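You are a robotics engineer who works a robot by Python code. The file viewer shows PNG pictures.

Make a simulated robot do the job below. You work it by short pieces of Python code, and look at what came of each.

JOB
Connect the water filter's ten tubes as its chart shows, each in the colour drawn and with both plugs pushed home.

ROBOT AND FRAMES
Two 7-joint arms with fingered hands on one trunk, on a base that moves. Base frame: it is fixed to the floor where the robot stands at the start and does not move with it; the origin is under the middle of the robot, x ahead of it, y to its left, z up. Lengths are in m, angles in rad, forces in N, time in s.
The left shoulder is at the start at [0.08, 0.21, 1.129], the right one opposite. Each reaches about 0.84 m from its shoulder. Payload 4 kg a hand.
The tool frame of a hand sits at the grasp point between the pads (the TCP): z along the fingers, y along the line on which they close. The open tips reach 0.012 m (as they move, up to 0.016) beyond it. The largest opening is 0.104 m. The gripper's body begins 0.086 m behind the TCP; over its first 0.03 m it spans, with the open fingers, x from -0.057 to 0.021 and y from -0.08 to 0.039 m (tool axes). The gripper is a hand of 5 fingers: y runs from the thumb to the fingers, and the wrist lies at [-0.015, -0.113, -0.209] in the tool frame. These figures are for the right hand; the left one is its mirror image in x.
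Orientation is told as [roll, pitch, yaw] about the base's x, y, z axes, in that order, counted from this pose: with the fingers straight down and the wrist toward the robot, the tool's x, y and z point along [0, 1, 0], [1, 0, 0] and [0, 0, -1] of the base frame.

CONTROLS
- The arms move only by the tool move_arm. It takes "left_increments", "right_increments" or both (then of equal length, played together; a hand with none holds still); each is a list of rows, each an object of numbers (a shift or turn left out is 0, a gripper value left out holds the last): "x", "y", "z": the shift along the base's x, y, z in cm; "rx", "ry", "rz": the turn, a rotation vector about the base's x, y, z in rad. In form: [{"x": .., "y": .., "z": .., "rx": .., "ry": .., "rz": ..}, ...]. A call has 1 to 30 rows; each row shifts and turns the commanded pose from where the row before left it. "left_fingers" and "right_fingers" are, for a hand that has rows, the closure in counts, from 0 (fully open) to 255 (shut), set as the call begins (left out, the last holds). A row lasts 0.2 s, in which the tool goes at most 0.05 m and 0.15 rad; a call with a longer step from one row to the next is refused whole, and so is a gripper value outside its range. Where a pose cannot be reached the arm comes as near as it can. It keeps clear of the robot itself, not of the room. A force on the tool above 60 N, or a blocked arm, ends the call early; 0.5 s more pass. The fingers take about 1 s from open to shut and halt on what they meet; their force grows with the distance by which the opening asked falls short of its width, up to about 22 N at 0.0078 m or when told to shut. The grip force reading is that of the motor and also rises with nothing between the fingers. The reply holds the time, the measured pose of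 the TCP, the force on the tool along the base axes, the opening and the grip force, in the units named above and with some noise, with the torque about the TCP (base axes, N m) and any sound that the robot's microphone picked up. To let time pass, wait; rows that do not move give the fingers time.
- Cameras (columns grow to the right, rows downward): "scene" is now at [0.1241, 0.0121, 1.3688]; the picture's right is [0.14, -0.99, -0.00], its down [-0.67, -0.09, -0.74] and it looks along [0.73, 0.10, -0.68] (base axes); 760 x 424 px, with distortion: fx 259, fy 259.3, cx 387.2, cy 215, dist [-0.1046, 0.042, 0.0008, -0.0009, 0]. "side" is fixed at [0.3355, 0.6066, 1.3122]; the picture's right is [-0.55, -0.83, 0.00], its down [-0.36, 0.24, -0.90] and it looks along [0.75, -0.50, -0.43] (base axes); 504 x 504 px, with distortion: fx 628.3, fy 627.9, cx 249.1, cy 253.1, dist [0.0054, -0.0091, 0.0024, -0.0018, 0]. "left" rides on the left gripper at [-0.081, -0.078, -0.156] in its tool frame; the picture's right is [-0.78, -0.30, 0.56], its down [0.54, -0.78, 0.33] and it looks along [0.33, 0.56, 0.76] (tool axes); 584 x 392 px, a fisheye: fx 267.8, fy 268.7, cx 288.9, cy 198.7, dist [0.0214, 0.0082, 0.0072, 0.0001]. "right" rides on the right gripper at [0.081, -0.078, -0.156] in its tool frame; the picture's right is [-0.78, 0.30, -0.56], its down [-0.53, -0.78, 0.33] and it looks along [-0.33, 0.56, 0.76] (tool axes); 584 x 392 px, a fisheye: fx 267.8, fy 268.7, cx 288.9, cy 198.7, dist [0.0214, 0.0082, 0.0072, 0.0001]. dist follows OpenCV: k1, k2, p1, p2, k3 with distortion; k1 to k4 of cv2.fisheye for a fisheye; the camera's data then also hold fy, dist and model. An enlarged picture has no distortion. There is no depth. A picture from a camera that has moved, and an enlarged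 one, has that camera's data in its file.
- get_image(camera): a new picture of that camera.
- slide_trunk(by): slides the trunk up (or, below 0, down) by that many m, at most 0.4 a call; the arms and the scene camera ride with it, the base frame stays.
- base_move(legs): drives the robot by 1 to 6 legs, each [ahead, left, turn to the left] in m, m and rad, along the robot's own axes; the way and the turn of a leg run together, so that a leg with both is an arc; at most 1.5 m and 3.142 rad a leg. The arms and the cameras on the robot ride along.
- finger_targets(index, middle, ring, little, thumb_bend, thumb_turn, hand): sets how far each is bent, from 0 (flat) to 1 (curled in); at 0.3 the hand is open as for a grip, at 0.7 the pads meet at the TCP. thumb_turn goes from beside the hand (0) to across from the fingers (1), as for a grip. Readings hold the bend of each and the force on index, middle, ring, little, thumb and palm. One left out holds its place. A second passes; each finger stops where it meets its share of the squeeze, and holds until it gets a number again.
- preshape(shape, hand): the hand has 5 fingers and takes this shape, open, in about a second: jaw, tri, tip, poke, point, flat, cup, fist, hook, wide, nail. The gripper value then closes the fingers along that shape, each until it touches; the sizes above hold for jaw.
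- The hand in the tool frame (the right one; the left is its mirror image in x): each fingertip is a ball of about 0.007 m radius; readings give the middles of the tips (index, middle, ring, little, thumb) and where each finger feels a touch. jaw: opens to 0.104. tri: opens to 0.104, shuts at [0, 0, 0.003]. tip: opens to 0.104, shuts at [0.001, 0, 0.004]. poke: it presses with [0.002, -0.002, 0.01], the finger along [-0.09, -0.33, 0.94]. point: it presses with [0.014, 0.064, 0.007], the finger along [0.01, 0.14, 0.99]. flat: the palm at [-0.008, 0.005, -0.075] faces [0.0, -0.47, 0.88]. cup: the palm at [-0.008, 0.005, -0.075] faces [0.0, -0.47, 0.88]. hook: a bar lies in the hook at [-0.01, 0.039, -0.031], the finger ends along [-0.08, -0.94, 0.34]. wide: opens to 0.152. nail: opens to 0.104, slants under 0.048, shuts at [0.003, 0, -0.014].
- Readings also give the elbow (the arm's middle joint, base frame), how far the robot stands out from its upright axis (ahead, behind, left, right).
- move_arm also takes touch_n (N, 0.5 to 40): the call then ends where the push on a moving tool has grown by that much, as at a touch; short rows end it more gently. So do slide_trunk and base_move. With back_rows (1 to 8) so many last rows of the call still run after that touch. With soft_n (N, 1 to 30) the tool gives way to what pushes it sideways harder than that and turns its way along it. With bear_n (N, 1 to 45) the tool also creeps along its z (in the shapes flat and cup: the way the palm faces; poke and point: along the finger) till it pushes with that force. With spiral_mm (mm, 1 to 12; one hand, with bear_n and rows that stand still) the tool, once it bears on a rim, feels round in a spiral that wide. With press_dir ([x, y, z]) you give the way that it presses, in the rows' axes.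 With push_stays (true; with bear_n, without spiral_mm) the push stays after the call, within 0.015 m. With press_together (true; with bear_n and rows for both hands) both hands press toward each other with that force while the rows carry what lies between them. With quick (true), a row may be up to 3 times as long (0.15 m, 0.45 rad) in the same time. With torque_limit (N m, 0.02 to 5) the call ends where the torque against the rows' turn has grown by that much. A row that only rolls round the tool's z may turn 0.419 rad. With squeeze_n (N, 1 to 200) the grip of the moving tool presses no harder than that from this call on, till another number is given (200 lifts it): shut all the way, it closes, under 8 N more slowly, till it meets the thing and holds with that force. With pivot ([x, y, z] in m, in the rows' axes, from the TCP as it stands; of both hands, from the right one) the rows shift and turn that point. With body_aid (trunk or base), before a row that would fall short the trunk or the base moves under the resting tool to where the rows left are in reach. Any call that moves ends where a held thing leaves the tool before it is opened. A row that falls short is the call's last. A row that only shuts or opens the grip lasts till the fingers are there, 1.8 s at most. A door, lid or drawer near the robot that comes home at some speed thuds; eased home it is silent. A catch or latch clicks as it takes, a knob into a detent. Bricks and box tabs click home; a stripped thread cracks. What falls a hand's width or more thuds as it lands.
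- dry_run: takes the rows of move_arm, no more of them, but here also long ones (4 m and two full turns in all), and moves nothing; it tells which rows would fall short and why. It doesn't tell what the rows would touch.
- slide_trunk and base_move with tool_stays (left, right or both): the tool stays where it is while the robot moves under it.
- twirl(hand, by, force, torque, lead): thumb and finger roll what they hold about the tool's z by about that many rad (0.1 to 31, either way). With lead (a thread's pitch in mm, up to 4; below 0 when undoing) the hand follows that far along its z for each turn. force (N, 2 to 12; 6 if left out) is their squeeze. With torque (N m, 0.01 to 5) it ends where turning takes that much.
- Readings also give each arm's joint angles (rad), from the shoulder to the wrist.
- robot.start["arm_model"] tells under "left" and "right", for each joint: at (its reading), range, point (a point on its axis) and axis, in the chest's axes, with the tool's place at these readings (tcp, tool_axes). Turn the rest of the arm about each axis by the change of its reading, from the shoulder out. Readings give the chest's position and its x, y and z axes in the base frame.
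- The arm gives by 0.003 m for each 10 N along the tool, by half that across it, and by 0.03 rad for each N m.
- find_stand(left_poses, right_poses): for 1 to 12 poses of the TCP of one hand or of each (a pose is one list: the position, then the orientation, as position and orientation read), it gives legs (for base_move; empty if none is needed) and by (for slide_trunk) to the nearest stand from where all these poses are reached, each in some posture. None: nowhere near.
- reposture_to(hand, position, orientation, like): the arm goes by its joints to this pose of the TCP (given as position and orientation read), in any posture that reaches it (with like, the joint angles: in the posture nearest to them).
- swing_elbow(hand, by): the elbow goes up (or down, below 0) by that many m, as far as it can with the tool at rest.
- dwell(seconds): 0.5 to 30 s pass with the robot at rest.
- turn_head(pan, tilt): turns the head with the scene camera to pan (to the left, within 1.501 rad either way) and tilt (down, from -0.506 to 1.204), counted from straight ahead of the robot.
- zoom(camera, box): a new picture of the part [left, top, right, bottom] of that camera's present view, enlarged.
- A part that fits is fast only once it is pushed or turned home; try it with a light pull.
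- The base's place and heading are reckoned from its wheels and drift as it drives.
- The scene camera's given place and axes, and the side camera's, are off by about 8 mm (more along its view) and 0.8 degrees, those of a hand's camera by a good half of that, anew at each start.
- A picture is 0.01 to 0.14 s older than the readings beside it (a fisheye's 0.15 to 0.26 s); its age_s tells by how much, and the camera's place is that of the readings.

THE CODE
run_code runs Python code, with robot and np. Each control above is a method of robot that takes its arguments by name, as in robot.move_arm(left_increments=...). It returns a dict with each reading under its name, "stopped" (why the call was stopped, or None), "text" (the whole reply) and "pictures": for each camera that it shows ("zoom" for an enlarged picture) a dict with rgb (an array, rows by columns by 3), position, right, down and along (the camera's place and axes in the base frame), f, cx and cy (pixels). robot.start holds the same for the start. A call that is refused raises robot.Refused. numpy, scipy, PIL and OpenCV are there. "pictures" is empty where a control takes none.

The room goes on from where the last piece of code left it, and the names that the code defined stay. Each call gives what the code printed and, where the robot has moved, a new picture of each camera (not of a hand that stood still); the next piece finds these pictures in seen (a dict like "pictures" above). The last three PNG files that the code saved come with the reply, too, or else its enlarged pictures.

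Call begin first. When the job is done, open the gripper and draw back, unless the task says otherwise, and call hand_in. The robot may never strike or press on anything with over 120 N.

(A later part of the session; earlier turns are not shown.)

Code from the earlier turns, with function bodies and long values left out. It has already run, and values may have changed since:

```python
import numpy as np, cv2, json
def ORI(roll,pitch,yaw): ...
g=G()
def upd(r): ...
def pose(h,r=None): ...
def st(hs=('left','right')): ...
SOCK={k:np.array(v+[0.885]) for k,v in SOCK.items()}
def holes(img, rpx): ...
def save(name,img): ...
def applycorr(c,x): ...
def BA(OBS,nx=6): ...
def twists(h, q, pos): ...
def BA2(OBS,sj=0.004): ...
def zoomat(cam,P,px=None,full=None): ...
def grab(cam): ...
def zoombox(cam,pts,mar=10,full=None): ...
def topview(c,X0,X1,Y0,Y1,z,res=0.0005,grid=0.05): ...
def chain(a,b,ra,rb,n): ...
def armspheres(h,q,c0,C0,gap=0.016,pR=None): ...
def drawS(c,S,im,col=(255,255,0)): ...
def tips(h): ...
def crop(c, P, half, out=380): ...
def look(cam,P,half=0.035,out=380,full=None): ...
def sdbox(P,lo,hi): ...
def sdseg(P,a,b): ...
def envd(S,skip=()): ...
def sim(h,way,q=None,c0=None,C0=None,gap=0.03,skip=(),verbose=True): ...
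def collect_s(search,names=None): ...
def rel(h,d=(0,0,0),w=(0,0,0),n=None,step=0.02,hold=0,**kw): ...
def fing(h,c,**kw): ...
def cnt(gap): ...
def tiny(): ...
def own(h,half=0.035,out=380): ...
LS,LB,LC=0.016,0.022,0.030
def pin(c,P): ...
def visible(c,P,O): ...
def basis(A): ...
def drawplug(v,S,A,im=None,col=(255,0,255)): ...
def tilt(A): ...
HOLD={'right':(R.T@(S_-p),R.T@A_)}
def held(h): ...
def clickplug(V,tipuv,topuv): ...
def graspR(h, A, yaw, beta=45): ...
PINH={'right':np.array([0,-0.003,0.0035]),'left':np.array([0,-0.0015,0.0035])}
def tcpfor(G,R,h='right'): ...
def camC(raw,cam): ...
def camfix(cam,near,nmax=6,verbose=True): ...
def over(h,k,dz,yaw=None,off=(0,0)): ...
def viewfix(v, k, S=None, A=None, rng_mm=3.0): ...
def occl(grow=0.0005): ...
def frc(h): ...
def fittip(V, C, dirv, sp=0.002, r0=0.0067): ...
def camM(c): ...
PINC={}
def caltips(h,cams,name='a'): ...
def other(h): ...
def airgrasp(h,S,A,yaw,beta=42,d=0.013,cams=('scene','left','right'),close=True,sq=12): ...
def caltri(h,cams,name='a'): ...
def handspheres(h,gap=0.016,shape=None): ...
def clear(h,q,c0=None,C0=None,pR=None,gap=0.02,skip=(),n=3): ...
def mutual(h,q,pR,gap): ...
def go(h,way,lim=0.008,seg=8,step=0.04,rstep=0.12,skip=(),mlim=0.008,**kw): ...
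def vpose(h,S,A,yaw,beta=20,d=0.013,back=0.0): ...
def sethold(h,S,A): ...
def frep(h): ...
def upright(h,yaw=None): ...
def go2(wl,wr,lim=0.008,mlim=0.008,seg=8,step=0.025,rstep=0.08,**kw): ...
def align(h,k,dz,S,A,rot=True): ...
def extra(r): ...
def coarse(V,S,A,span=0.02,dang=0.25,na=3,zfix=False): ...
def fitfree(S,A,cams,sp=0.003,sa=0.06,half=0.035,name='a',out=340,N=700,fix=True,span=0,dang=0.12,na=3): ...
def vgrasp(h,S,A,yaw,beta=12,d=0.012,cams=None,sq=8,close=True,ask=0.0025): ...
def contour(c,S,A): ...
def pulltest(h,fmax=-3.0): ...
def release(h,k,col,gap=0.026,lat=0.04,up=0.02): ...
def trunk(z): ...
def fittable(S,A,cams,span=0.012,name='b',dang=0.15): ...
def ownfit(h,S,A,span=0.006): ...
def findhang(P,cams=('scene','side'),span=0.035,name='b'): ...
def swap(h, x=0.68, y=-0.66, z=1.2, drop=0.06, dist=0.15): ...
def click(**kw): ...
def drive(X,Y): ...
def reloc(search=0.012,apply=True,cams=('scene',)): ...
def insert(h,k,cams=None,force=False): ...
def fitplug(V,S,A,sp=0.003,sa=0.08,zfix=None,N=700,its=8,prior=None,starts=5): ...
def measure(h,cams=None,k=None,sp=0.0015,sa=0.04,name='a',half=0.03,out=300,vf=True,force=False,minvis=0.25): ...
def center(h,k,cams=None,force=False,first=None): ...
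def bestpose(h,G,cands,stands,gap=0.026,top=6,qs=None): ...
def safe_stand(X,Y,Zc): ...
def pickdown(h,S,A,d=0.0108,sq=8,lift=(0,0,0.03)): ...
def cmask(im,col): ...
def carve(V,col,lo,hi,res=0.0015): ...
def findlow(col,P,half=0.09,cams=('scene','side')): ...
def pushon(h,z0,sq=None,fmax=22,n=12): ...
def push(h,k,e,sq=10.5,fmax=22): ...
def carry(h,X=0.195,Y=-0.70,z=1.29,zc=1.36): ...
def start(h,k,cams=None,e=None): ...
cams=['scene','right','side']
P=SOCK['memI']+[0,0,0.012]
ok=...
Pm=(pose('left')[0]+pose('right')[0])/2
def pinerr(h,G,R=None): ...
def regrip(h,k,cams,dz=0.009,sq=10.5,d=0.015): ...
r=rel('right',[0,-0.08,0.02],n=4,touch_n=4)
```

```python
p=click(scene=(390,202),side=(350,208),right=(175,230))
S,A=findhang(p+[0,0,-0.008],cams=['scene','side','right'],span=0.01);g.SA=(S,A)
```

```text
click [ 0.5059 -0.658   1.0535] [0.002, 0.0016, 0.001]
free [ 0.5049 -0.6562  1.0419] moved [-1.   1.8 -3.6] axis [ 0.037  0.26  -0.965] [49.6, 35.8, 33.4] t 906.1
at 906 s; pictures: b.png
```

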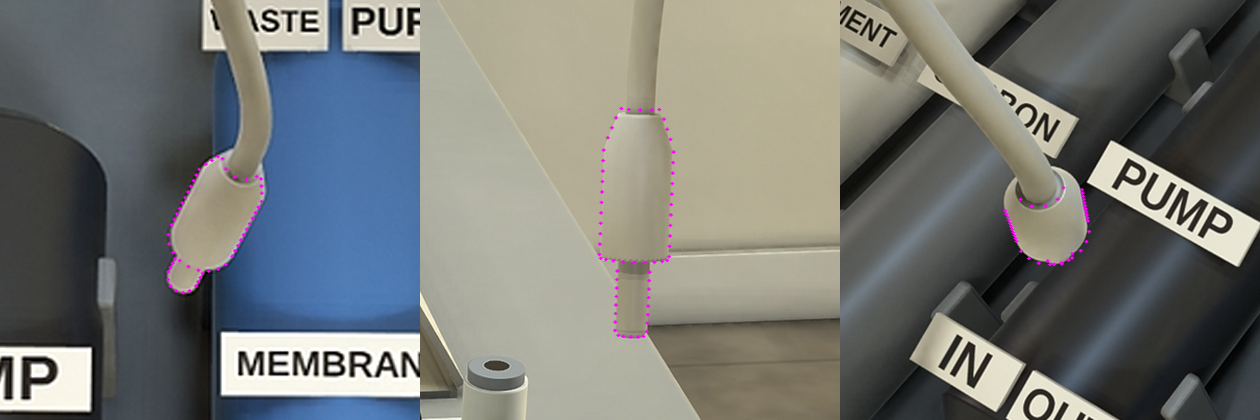

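```python
def vgrasp(h,S,A,yaw,beta=12,d=0.014,cams=None,sq=8,close=True,ask=0.0025,bias=0.0006):
    cams=cams or ['scene',h,'side'];sg=1 if h=='right' else -1
    if g.r[h+'_finger_gap']<0.028 or g.r[h+'_finger_gap']>0.042: fing(h,cnt(0.034))
    if not go(h,vpose(h,S,A,yaw,beta,d,back=0.04)): return
    S,A=fitfree(S,A,cams,0.0012,0.05,name='a',fix=False,span=0.015);g.SA=(S,A)
    if sorted(g.sc)[-2]<10: print('poor fit');return
    if not go(h,vpose(h,S,A,yaw,beta,d),step=0.01): return
    for it in range(4):
        S,A=fitfree(S,A,cams,0.001,0.04,name='a',span=0.007,dang=0.08);e=pinerr(h,S-A*d+sg*bias*pose(h)[1][:,0]);g.SA=(S,A)
        if sorted(g.sc)[-2]<10 or np.linalg.norm(e)>0.010: print('poor fit');return
        if np.linalg.norm(e)>0.0008: rel(h,e,n=1,hold=1)
        if np.linalg.norm(e)<0.002: break
    if not close: return
    r=fing(h,cnt(ask),squeeze_n=sq);frep(h)
    r=upd(robot.dwell(seconds=1));frep(h)
    p,R=pose(h);HOLD[h]=(PINH[h]+[0,0.002,d+0.001],np.array([-sg*0.12,-0.06,1])/1.009)
    measure(h,sp=0.002,sa=0.1)
    return True
S,A=g.SA
ok=vgrasp('right',S,A,15,beta=10);print(ok);frep('left')
```

```text
free [ 0.5048 -0.6566  1.0417] moved [-0.1 -0.4 -0.1] axis [ 0.031  0.259 -0.965] [50.0, 30.2, 39.0] t 907.2
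free [ 0.5049 -0.6561  1.0419] moved [0.1 0.5 0.2] axis [ 0.031  0.262 -0.965] [48.4, 28.1, 43.2] t 909.2
  G-pinch in tool mm [ 0.2 -1.7 -0.6]
  gap 0.0081 grip 8.0 [1.9, 2.6, 4.3] [[0.0088, 0.0113, 0.0045], [-0.0086, 0.0083, 0.0029], [0.0009, -0.0111, 0.0022]] [0.67, 0.7, 0.97, 0.98, 0.66, 1.0]
  gap 0.0083 grip 8.3 [2.8, 3.1, 6.1] [[0.0083, 0.01, 0.004], [-0.0089, 0.0073, 0.0032], [0.0009, -0.0111, 0.0022]] [0.68, 0.7, 1.0, 1.0, 0.66, 1.0]
right tilt [-3.4 16.9] inhand [-0.3 -1.1 17.9] [-0.12 -0.07  0.99] {'scene': 41.7, 'right': 20.1, 'left': 17.9, 'side': 35.1} [ 0.5045 -0.6511  1.027 ] 
True
  gap 0.0069 grip 5.8 [3.1, 3.3, 4.5] [[-0.0079, 0.0079, 0.0041], [0.0086, 0.0106, 0.0029], [-0.0001, -0.0101, 0.0024]] [0.69, 0.68, 1.0, 1.0, 0.68, 1.0]
at 913 s; pictures: scene, right, side, a.png
```

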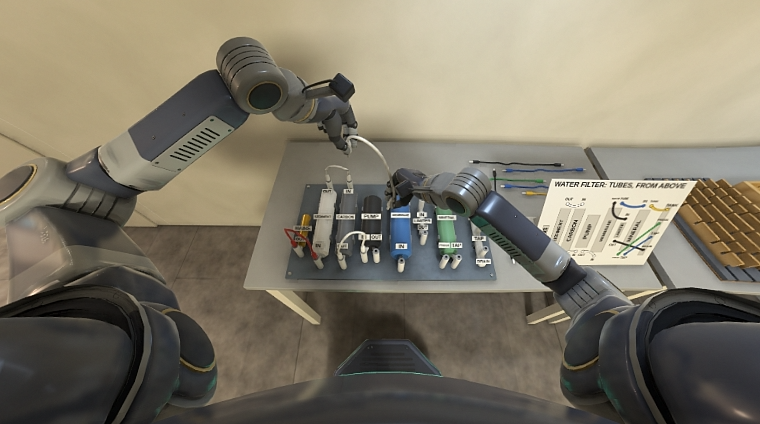

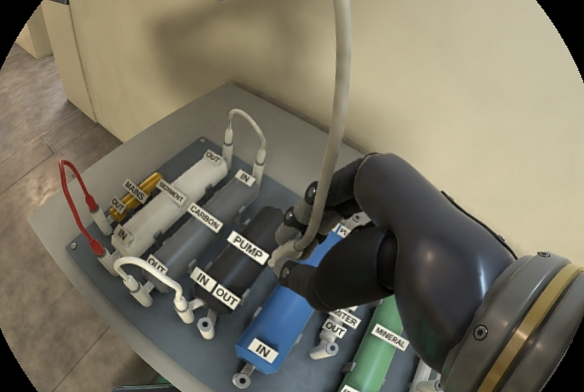

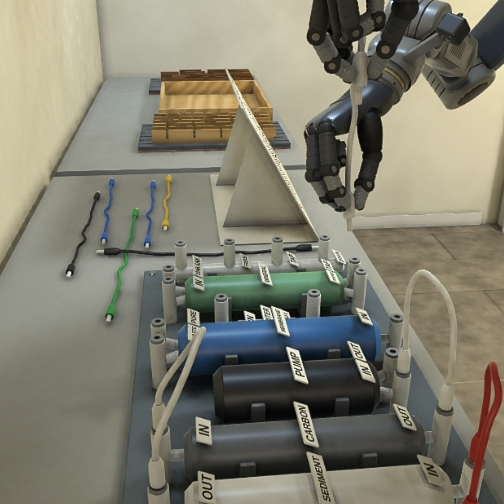

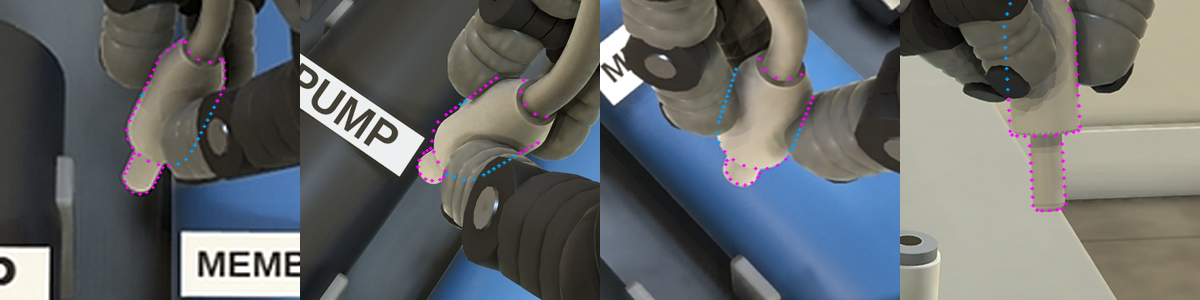

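```python
ok=go2(([0.53,-0.56,1.12],upright('left',-25)),([0.47,-0.70,1.05],upright('right',25)),step=0.02)
if ok: ok=go2(([0.515,-0.57,1.03],upright('left',-30)),over('right','memI',0.03,28),step=0.02)
frep('left');frep('right')
if ok:
    measure('right',cams,'memI',sp=0.002,sa=0.06)
    ok=insert('right','memI',cams)
save('b',np.hstack([look(c,P,0.03,350)['rgb'] for c in ('scene','right','left','side')]))
```

```text
gap 0.0069 grip 5.4 [3.1, 3.1, 4.5] [[-0.0079, 0.0079, 0.0041], [0.0086, 0.0106, 0.0029], [-0.0001, -0.0101, 0.0024]] [0.69, 0.68, 1.0, 1.0, 0.68, 1.0]
  gap 0.0071 grip 8.0 [2.6, 3.7, 5.7] [[0.0081, 0.0091, 0.0034], [-0.0094, 0.0071, 0.0041], [0.0, -0.0107, 0.0032]] [0.69, 0.7, 1.0, 1.0, 0.67, 1.0]
right tilt [0.9 1.8] inhand [ 1.2 -1.7 14.9] [-0.1  -0.05  0.99] {'scene': 14.3, 'right': 27.8, 'side': 25.1} ('tip-hole mm', array([-0.8,  1.1, 33.3])) 
right tilt [1. 1.] inhand [ 0.7 -0.4 16.8] [-0.09 -0.02  1.  ] {'scene': 15.3, 'right': 22.0, 'side': 34.3} ('tip-hole mm', array([ 0.6, -0.3,  7.8]))  sc[-0.1  0.3] ri[0.1 0.2] si[0.  0.1]
right tilt [-0.3 -0.6] inhand [ 1.3 -1.7 16.4] [-0.1  -0.03  0.99] {'scene': 12.2, 'right': 23.6, 'side': 27.6} ('tip-hole mm', array([-0.1,  0.3,  3.1]))  sc[-0.2  0.1] ri[0.1 0.2] si[0.1 0.1]
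  in 7.8 [ 0.2 -0.3  3.5]
  gap 0.007 grip 10.6 [4.1, 7.1, 8.1] [[0.0093, 0.0095, 0.0032], [-0.009, 0.0071, 0.0045], [-0.0001, -0.0117, 0.0022]] [0.69, 0.7, 1.0, 1.0, 0.67, 1.0]
  push 10.2:4.6 11.1:8.6 12.9:10.9 15.8:12.2 19.6:12.2 21.8:12.3 25.1:11.8 NO SNAP [-1.7 -4.3 11.8]
  gap 0.0071 grip 10.7 [4.9, 7.4, 10.7] [[0.0093, 0.0095, 0.0032], [-0.0097, 0.0027, 0.0009], [0.0008, -0.0112, 0.0024]] [0.7, 0.72, 1.0, 1.0, 0.67, 1.0]
at 928 s; pictures: scene, right, left, side, a.png, b.png
```

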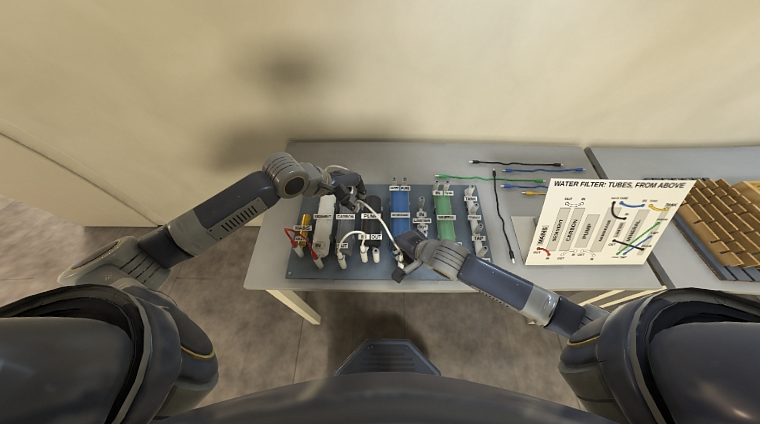

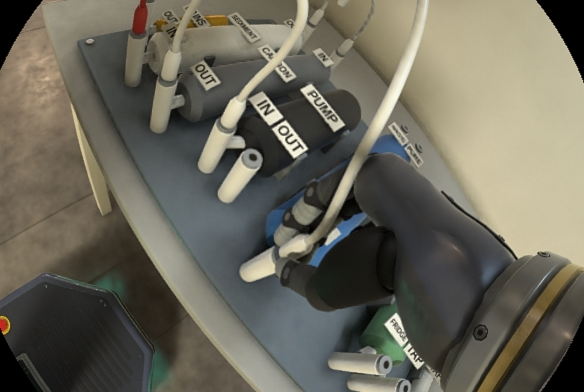

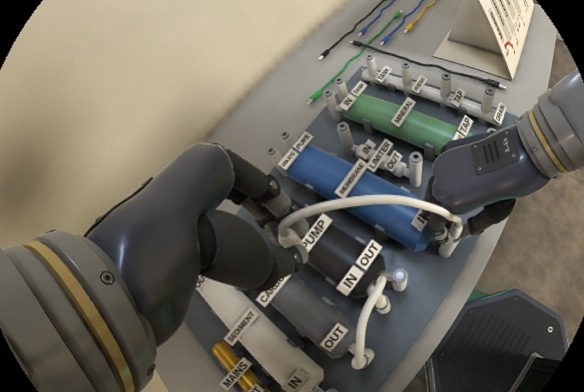

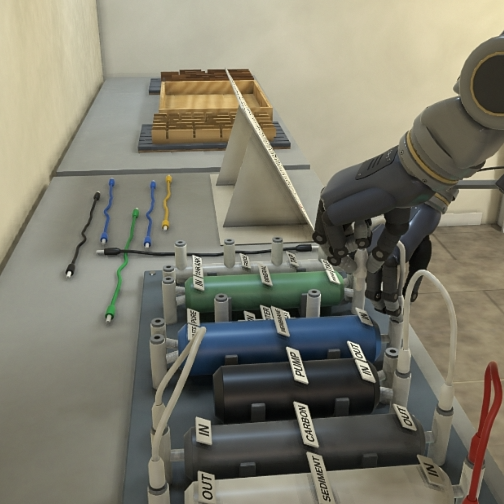

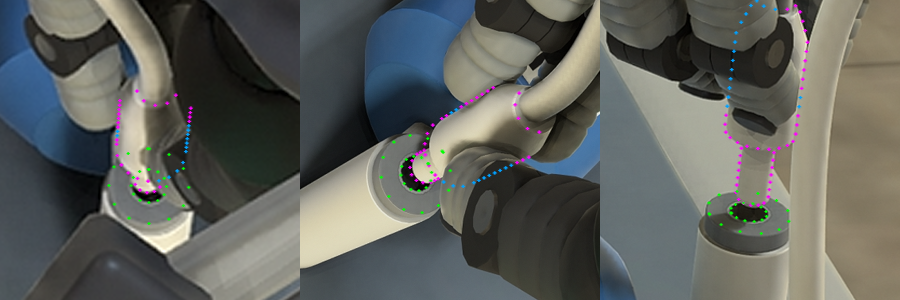

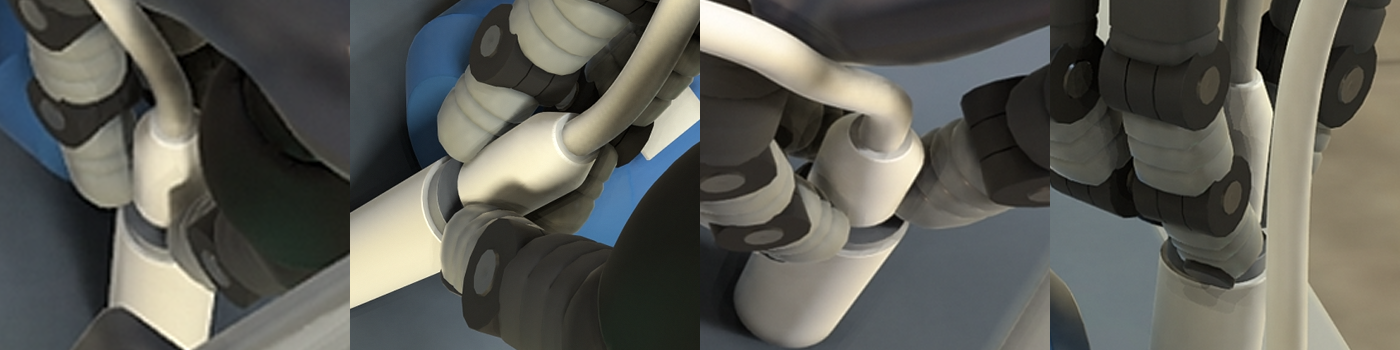

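```python
rel('right',[0,0,0.006],n=2,hold=1)
ok=regrip('right','memI',cams,dz=0.005,d=0.021,sq=11)
save('b',np.hstack([look(c,P,0.03,350)['rgb'] for c in ('scene','right','left','side')]))
```

```text
free [ 0.4166 -0.69    0.894 ] moved [-3.4  2.3  4.7] axis [-0.05   0.076 -0.996] [17.0, 22.2, 17.8] t 931.1
  shoulder-top mm [-3.4  2.3  9.7]
off
at 931 s; pictures: scene, right, side, a.png, b.png
```

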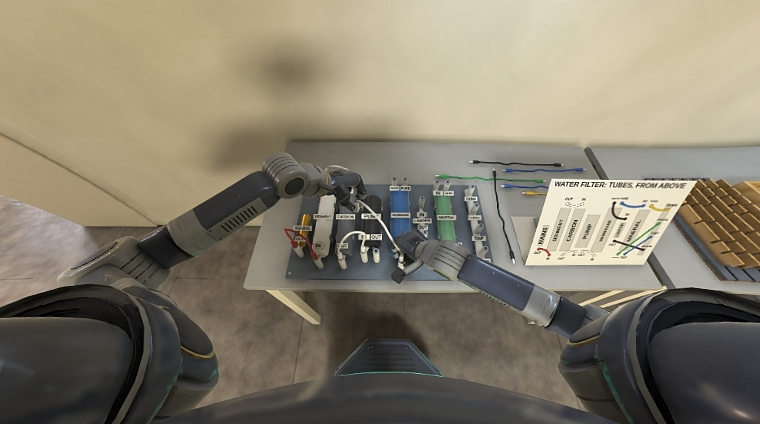

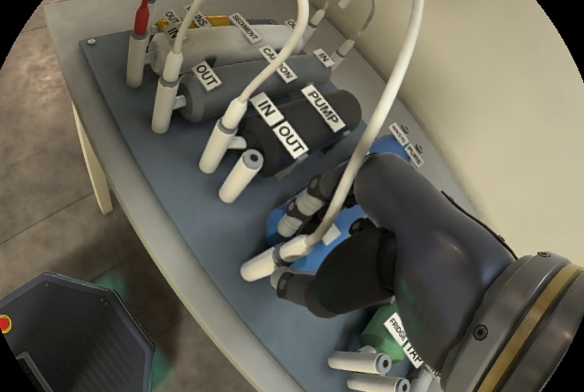

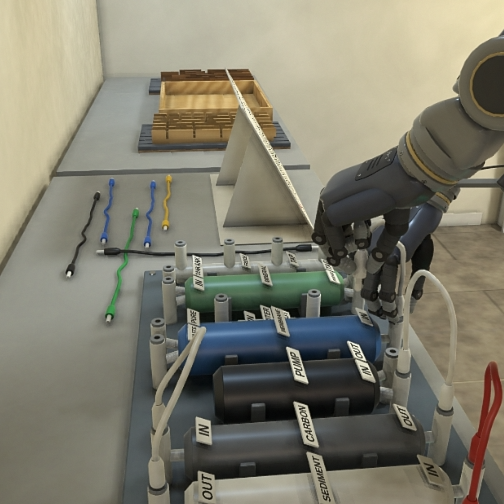

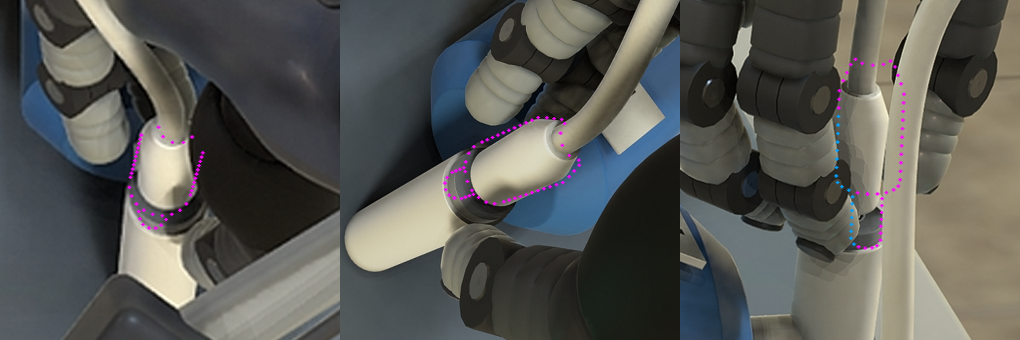

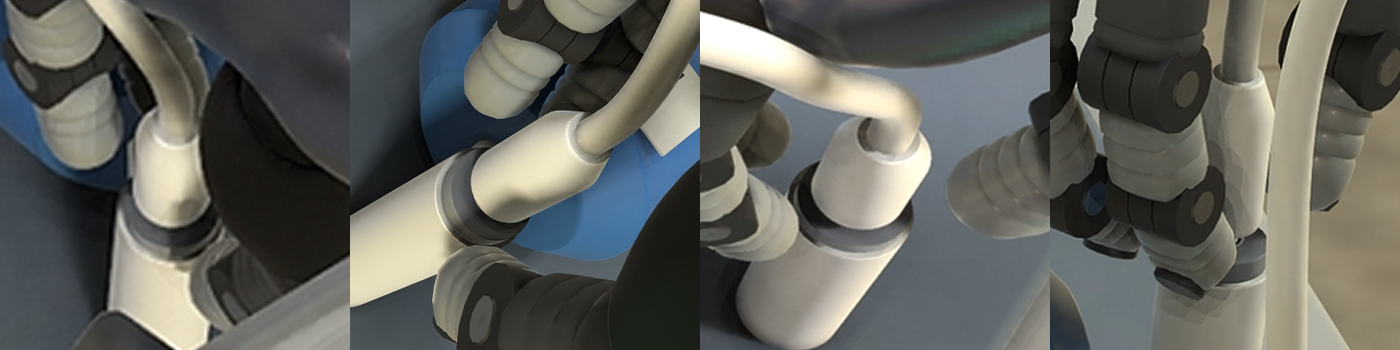

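```python
def standfit(h,k,dz):
    S=SOCK[k]+[0,0,dz];A=np.array([0,0,-1.])
    full=camfix(h,S,nmax=4,verbose=False);v=look(h,S-A*0.008,0.03,340,full=full)
    S1,A1,sc=fitplug([v],S,A,0.0008,0.004,zfix=S[2],N=500,its=7);g.fulls={h:full};g.ims=[drawplug(v,S,A),drawplug(v,S1,A1)]
    print('  standfit',((S1-S)*1000).round(1),A1.round(2),sc);save('a',np.hstack(g.ims));return S1,A
S,A=standfit('right','memI',0.003);e=pinerr('right',S-A*0.021);st()
```

```text
code87:9: RuntimeWarning: invalid value encountered in divide
  a/=np.linalg.norm(a,axis=1,keepdims=True);s=S+A*0.004+x[:,:3]-a*0.004
  standfit [ 4.2 -1.1  0. ] [-1.    0.02  0.  ] [18.3]
  G-pinch in tool mm [ -0.8   4.8 -18. ]
L [ 0.5143 -0.5708  1.0292] [-12.7  -0.5 -30.2] F [ 0.5 -0.5 -0.5] gap 0.0066 grip 5.6 q [ 0.91  1.05 -1.63  1.74  1.02 -0.92  0.4 ] elb [ 0.26 -0.23  1.21]
R [ 0.421  -0.6941  0.8923] [ 5.5 -0.8 27.9] F [-0.8 -0.4 -0.1] gap 0.0217 grip 0.0 q [ 1.12  0.61 -2.09  1.76  0.22 -0.84  0.67] elb [ 0.17 -1.03  1.12]
at 931 s; pictures: a.png
```

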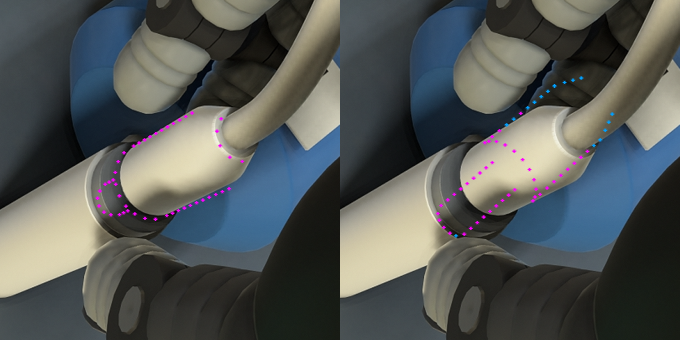

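```python
def regrip(h,k,dz=0.003,sq=11,d=0.020,opn=True):
    if opn:
        if frc(h)[2]>4: rel(h,[0,0,0.0005*frc(h)[2]],n=2,hold=1)
        fing(h,cnt(0.022))
    S=SOCK[k]+[0,0,dz];A=np.array([0,0,-1.]);ims=[]
    for it in range(4):
        full=camfix(h,S,nmax=4,verbose=False);g.fulls={h:full};v=look(h,S-A*0.008,0.03,340,full=full);ims.append(drawplug(v,S,A))
        e=pinerr(h,S-A*d)
        if np.linalg.norm(e[:2])>0.008 or abs(e[2])>0.025: print('far');save('a',np.hstack(ims));return False
        if np.linalg.norm(e)>0.001: rel(h,e,n=3,hold=2)
        if np.linalg.norm(e)<0.002: break
    fing(h,255,squeeze_n=sq);frep(h);print('  ',frc(h).round(1));ims.append(own(h,0.03,340)['rgb']);save('a',np.hstack(ims))
    z0=pose(h)[0][2]+LS-dz
    return pushon(h,z0)
ok=regrip('right','memI',opn=False)
save('b',np.hstack([look(c,P,0.03,350)['rgb'] for c in ('scene','right','left','side')]))
```

```text
G-pinch in tool mm [  2.1   1.6 -16.8]
  G-pinch in tool mm [ 0.5 -0.1  0.4]
  gap 0.003 grip 11.3 [5.8, 5.4, 11.7] [[0.0094, 0.0081, 0.0042], [-0.0089, 0.008, 0.0028], [0.0002, -0.0115, 0.0033]] [0.68, 0.7, 1.0, 1.0, 0.68, 1.0]
   [-0.7 -0.4  0.6]
  push 14.7:6.7 14.0:11.7 15.9:15.1 18.2:16.1 20.1:15.8 25.0:13.3 NO SNAP [-3.3 -4.  13.3]
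  gap 0.0031 grip 11.4 [6.3, 8.3, 15.4] [[0.0092, 0.0069, 0.0039], [-0.0096, 0.007, 0.0032], [0.0002, -0.0115, 0.0033]] [0.7, 0.7, 1.0, 1.0, 0.68, 1.0]
at 938 s; pictures: scene, right, side, a.png, b.png
```

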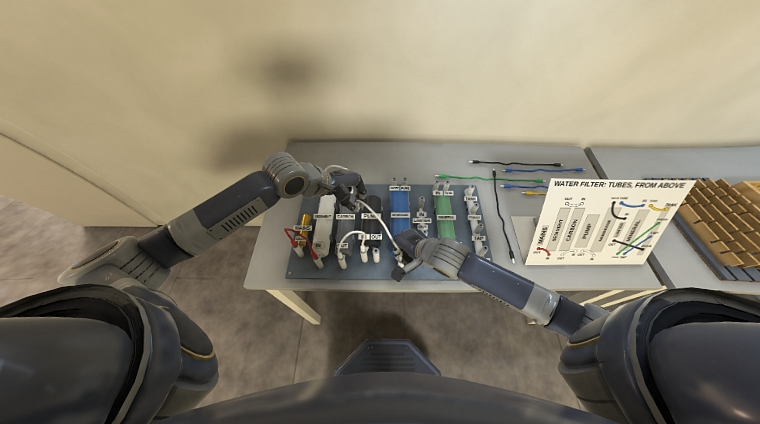

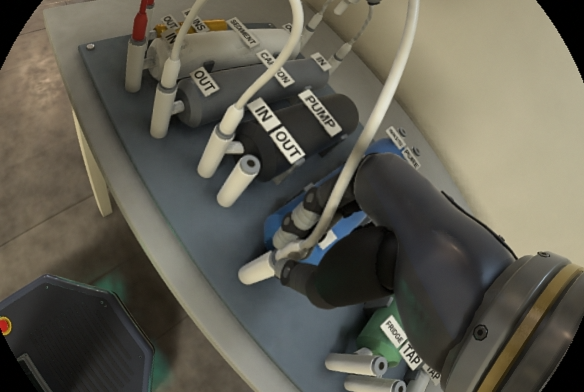

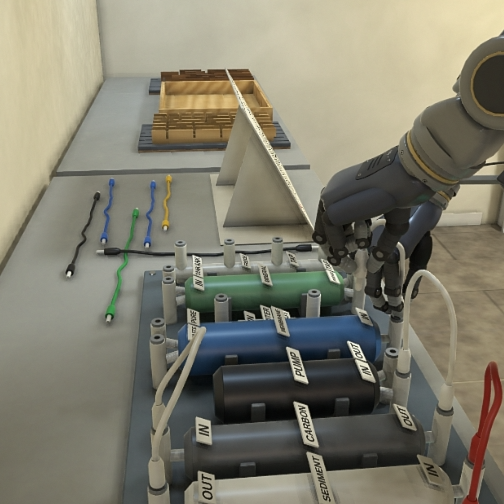

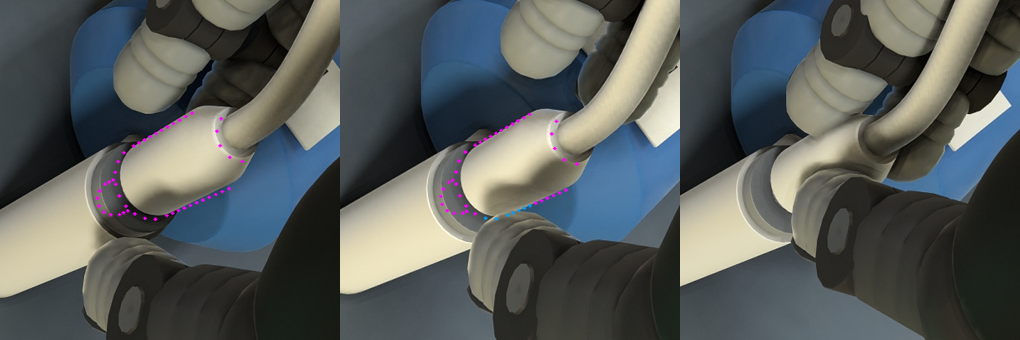

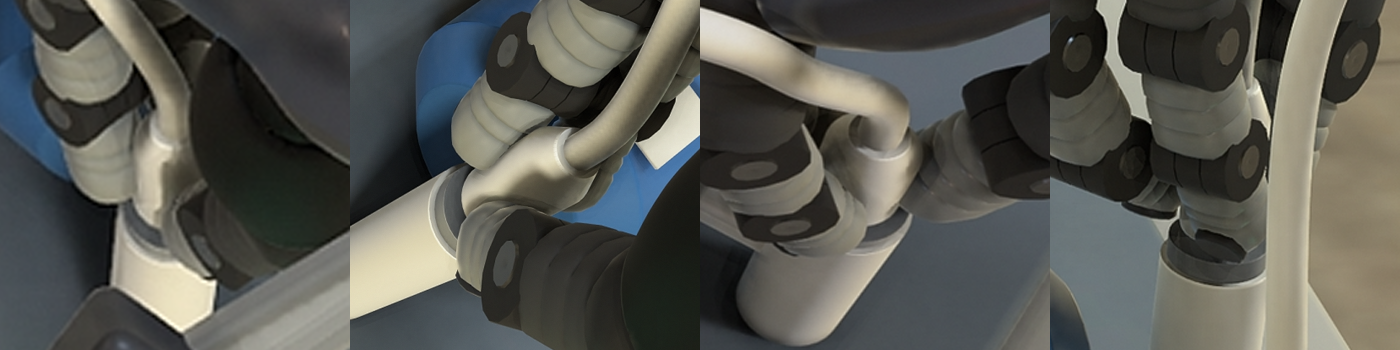

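```python
h='right'
rel(h,[-0.001,-0.001,0.007],n=2,hold=1);fing(h,cnt(0.024));rel(h,[0,0,0.012],n=2,hold=2);print(frc(h),pose(h)[0])
ims=[]
for k in('memI','pumI','carO'):
    Pk=SOCK[k]+[0,0,0.008]
    ims.append(np.hstack([look(c,Pk,0.022,330)['rgb'] for c in ('scene','right','left','side')]))
save('b',np.vstack(ims))
```

```text
[-0.0508 -0.1021  0.37  ] [ 0.4223 -0.6935  0.911 ]
at 942 s; pictures: scene, right, side, b.png
```

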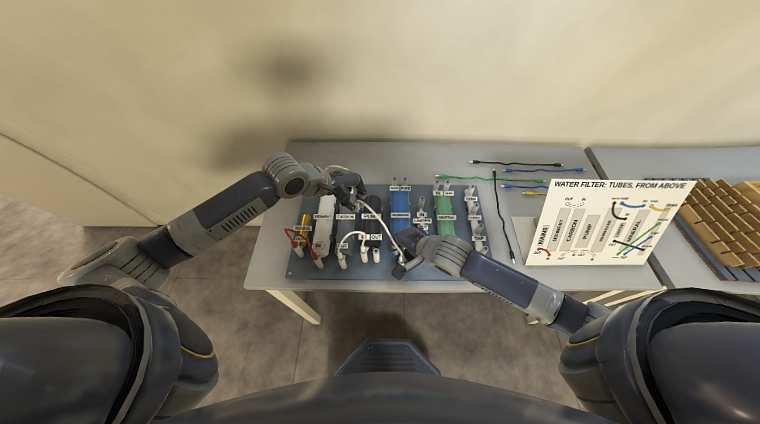

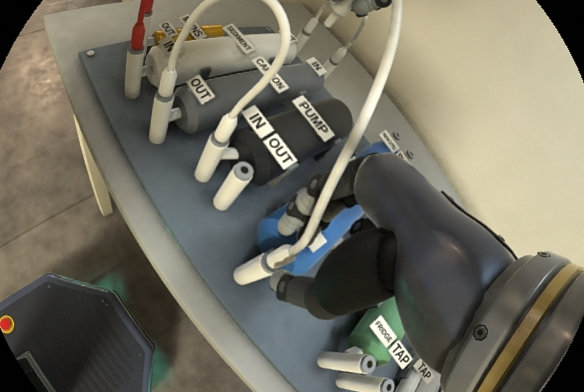

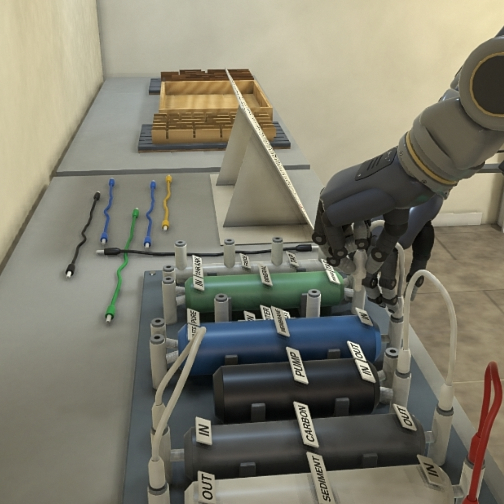

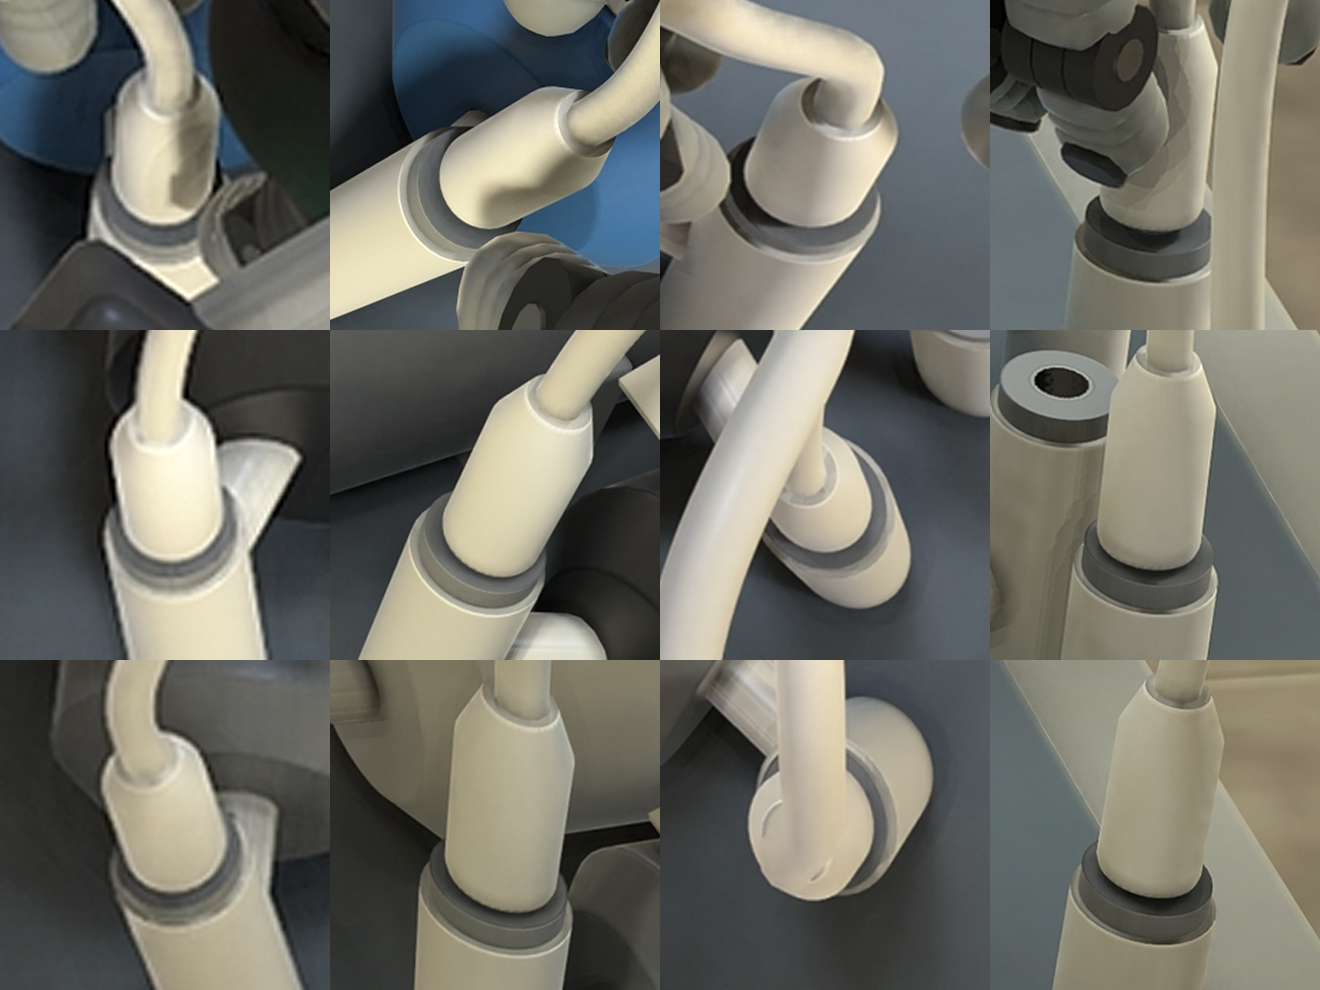

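```python
def pushon(h,z0,sq=None,fmax=24,n=12,kl=0.0004,step=0.0025,dmax=23):
    log=[];kw={} if sq is None else dict(squeeze_n=sq)
    for i in range(n):
        F=frc(h);l=np.clip(F[:2]*kl,-0.0012,0.0012)*(np.linalg.norm(F[:2])>0.8)
        r=rel(h,[l[0],l[1],-step],n=1,hold=2,**kw);F=frc(h);dep=(z0-pose(h)[0][2])*1000;ff=r[h+'_finger forces']
        log.append('%.1f:%.1f(%.0f,%.0f)'%(dep,F[2],F[0],F[1]))
        if any('snap' in x for x in extra(r)): print('  push',' '.join(log),'SNAP',F.round(1));frep(h);return True
        if extra(r): print(extra(r))
        if r['stopped'] or F[2]>fmax or dep>dmax or np.linalg.norm(F[:2])>7 or ff[4]<3: break
    print('  push',' '.join(log),'NO SNAP',F.round(1));frep(h);return False
ok=regrip('right','memI',dz=0.002,sq=12.5,d=0.023,opn=False)
save('b',np.hstack([look(c,P,0.03,350)['rgb'] for c in ('scene','right','left','side')]))
```

```text
G-pinch in tool mm [ 1.  -0.2 -0.3]
  gap 0.0011 grip 10.6 [4.4, 4.2, 9.8] [[0.0089, 0.0061, 0.0042], [-0.0087, 0.0087, 0.0035], [-0.0005, -0.0111, 0.0024]] [0.7, 0.68, 0.98, 0.99, 0.69, 1.0]
   [-0.2  0.1  0.6]
  push 14.3:4.9(-1,0) 15.0:8.9(-1,-0) 16.0:11.9(-1,-1) 18.4:11.6(-1,-1) SNAP [-0.7 -1.1 11.6]
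  gap 0.003 grip 13.1 [7.3, 12.2, 14.2] [[0.009, 0.0048, 0.0033], [-0.0107, 0.0097, 0.0039], [-0.0013, -0.0077, 0.0024]] [0.71, 0.68, 1.0, 1.0, 0.69, 1.0]
at 948 s; pictures: scene, right, side, a.png, b.png
```

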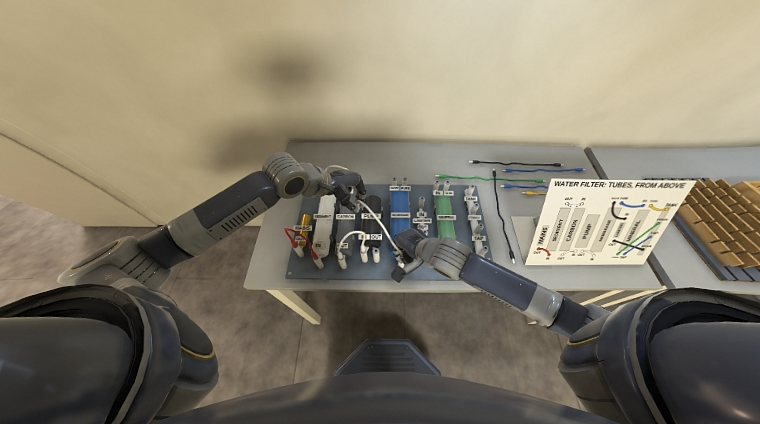

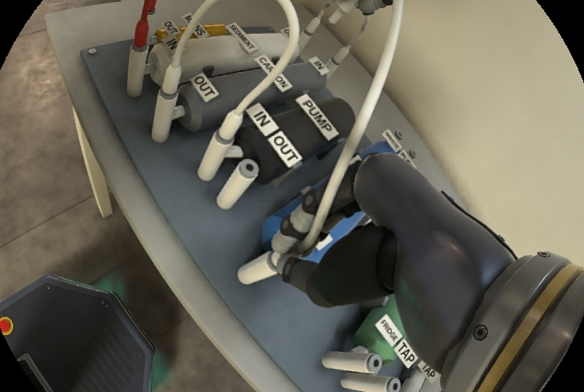

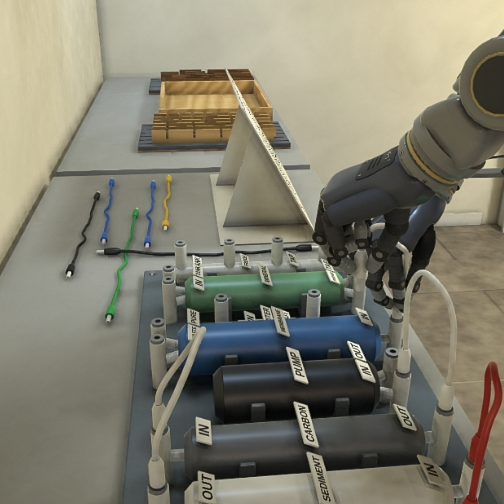

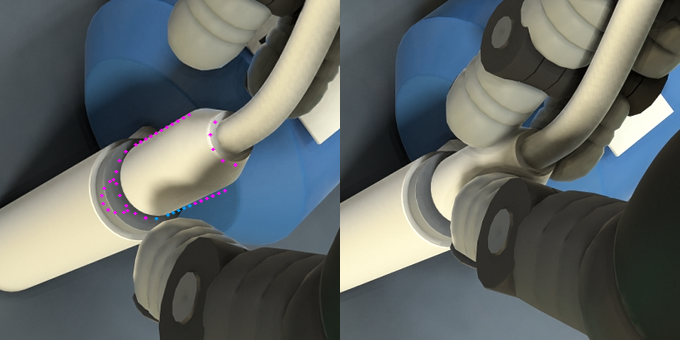

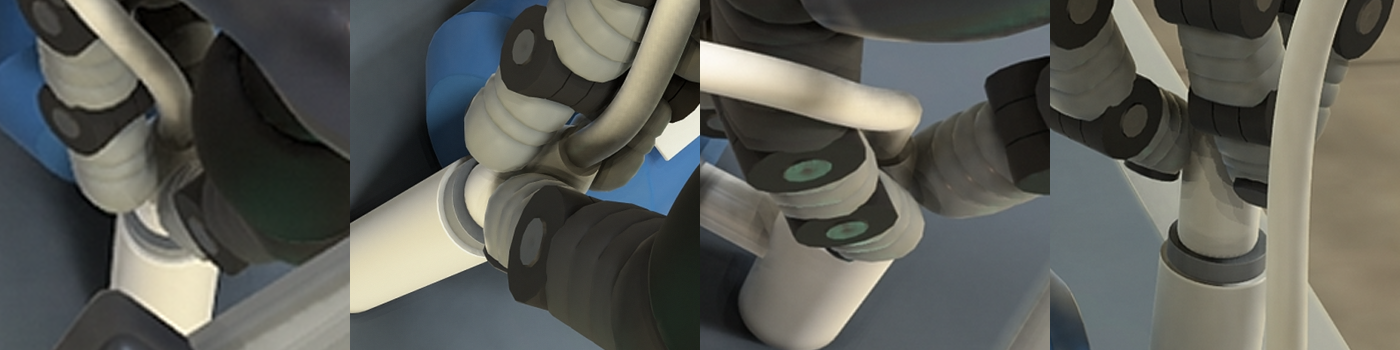

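```python
ok=release('right','memI','white');print(ok);frep('right');frep('left')
if ok: go('right',([0.47,-0.80,1.0],ORI(10,-5,30)),step=0.02)
save('b',np.hstack([look(c,P,0.03,350)['rgb'] for c in ('scene','right','left','side')]))
```

```text
pull: F [-1.2 -0.2 -5.6] z 0.9135 z0 0.9078
  open [0.0, 0.0, 0.0, 0.1, 0.0, 0.0] [-0.1  0.4  0.6]
True
  gap 0.028 grip 0.1 [0.0, 0.0, 0.1] [[0.0084, 0.0213, 0.0046], [-0.009, 0.0199, 0.0041], [-0.0007, -0.0224, 0.0037]] [0.6, 0.6, 0.95, 0.96, 0.59, 1.0]
  gap 0.0072 grip 5.7 [2.9, 2.8, 4.5] [[-0.009, 0.0081, 0.0031], [0.0087, 0.0112, 0.0038], [0.0004, -0.011, 0.003]] [0.7, 0.68, 1.0, 1.0, 0.68, 1.0]
at 964 s; pictures: scene, right, side, b.png
```

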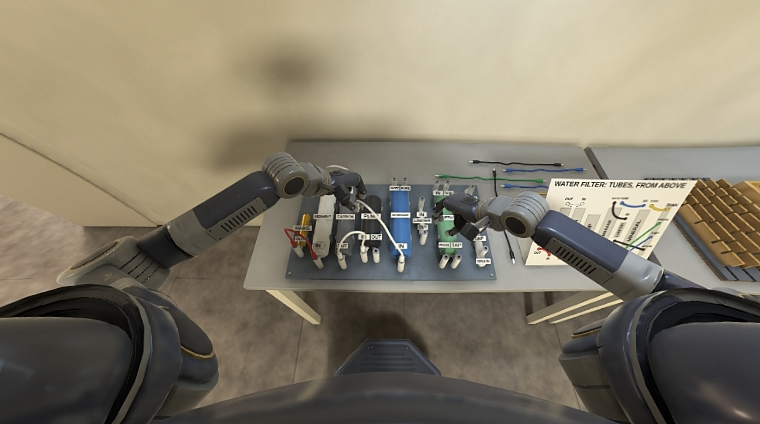

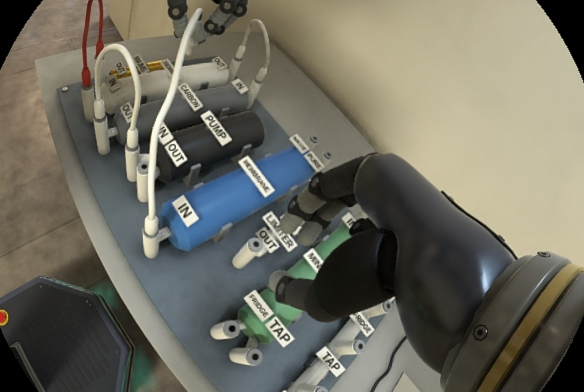

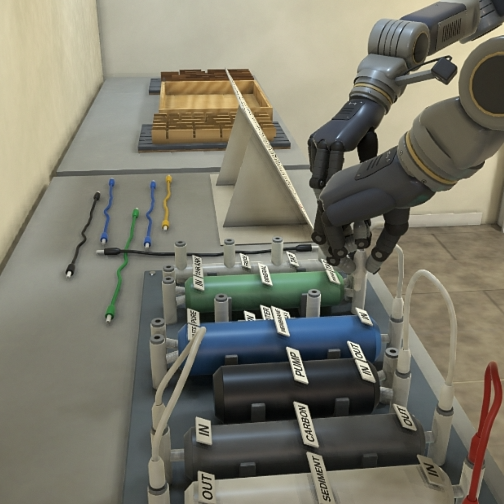

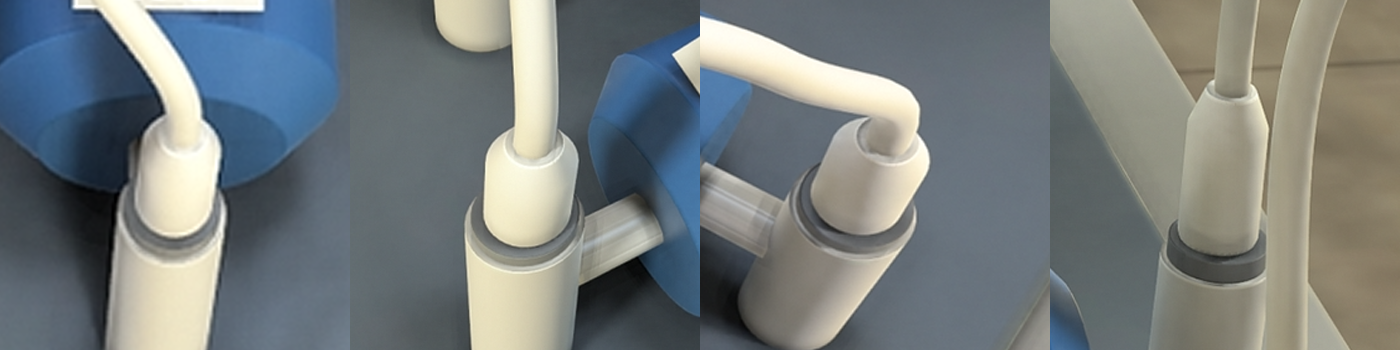

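```python
measure('left',sp=0.002,sa=0.06)
ok=go('left',[over('left','pumO',0.09,-40,(0.04,-0.025)),over('left','pumO',0.03,-42,(0.025,-0.025))],step=0.015,touch_n=4)
if ok: ok=go('left',over('left','pumO',0.025,-42),step=0.008,touch_n=4)
frep('left');print(frc('left'))
measure('left',k='pumO',sp=0.002,sa=0.06)
```

```text
left tilt [1.8 1.9] inhand [ 4.9 -0.3 14.9] [0.26 0.   0.96] {'scene': 22.6, 'left': 8.9, 'right': 23.4, 'side': 24.4} [ 0.5159 -0.5694  0.9975] 
  gap 0.0079 grip 5.6 [2.6, 3.2, 4.7] [[-0.0081, 0.0077, 0.004], [0.0087, 0.0112, 0.0038], [-0.0002, -0.0098, 0.0016]] [0.69, 0.67, 1.0, 1.0, 0.67, 1.0]
[-0.7468  0.8615  0.1   ]
left tilt [-8.  -1.3] inhand [ 2.5 -0.2 14.5] [ 0.15 -0.08  0.98] {'scene': 16.3, 'left': 11.8, 'right': 18.5, 'side': 22.9} ('tip-hole mm', array([-3.2, -2.7, 24.8]))  sc[-0.  0.] le[0.4 0.3] ri[0.1 0.2] si[-0.   0.3]
at 972 s; pictures: scene, left, side, a.png
```

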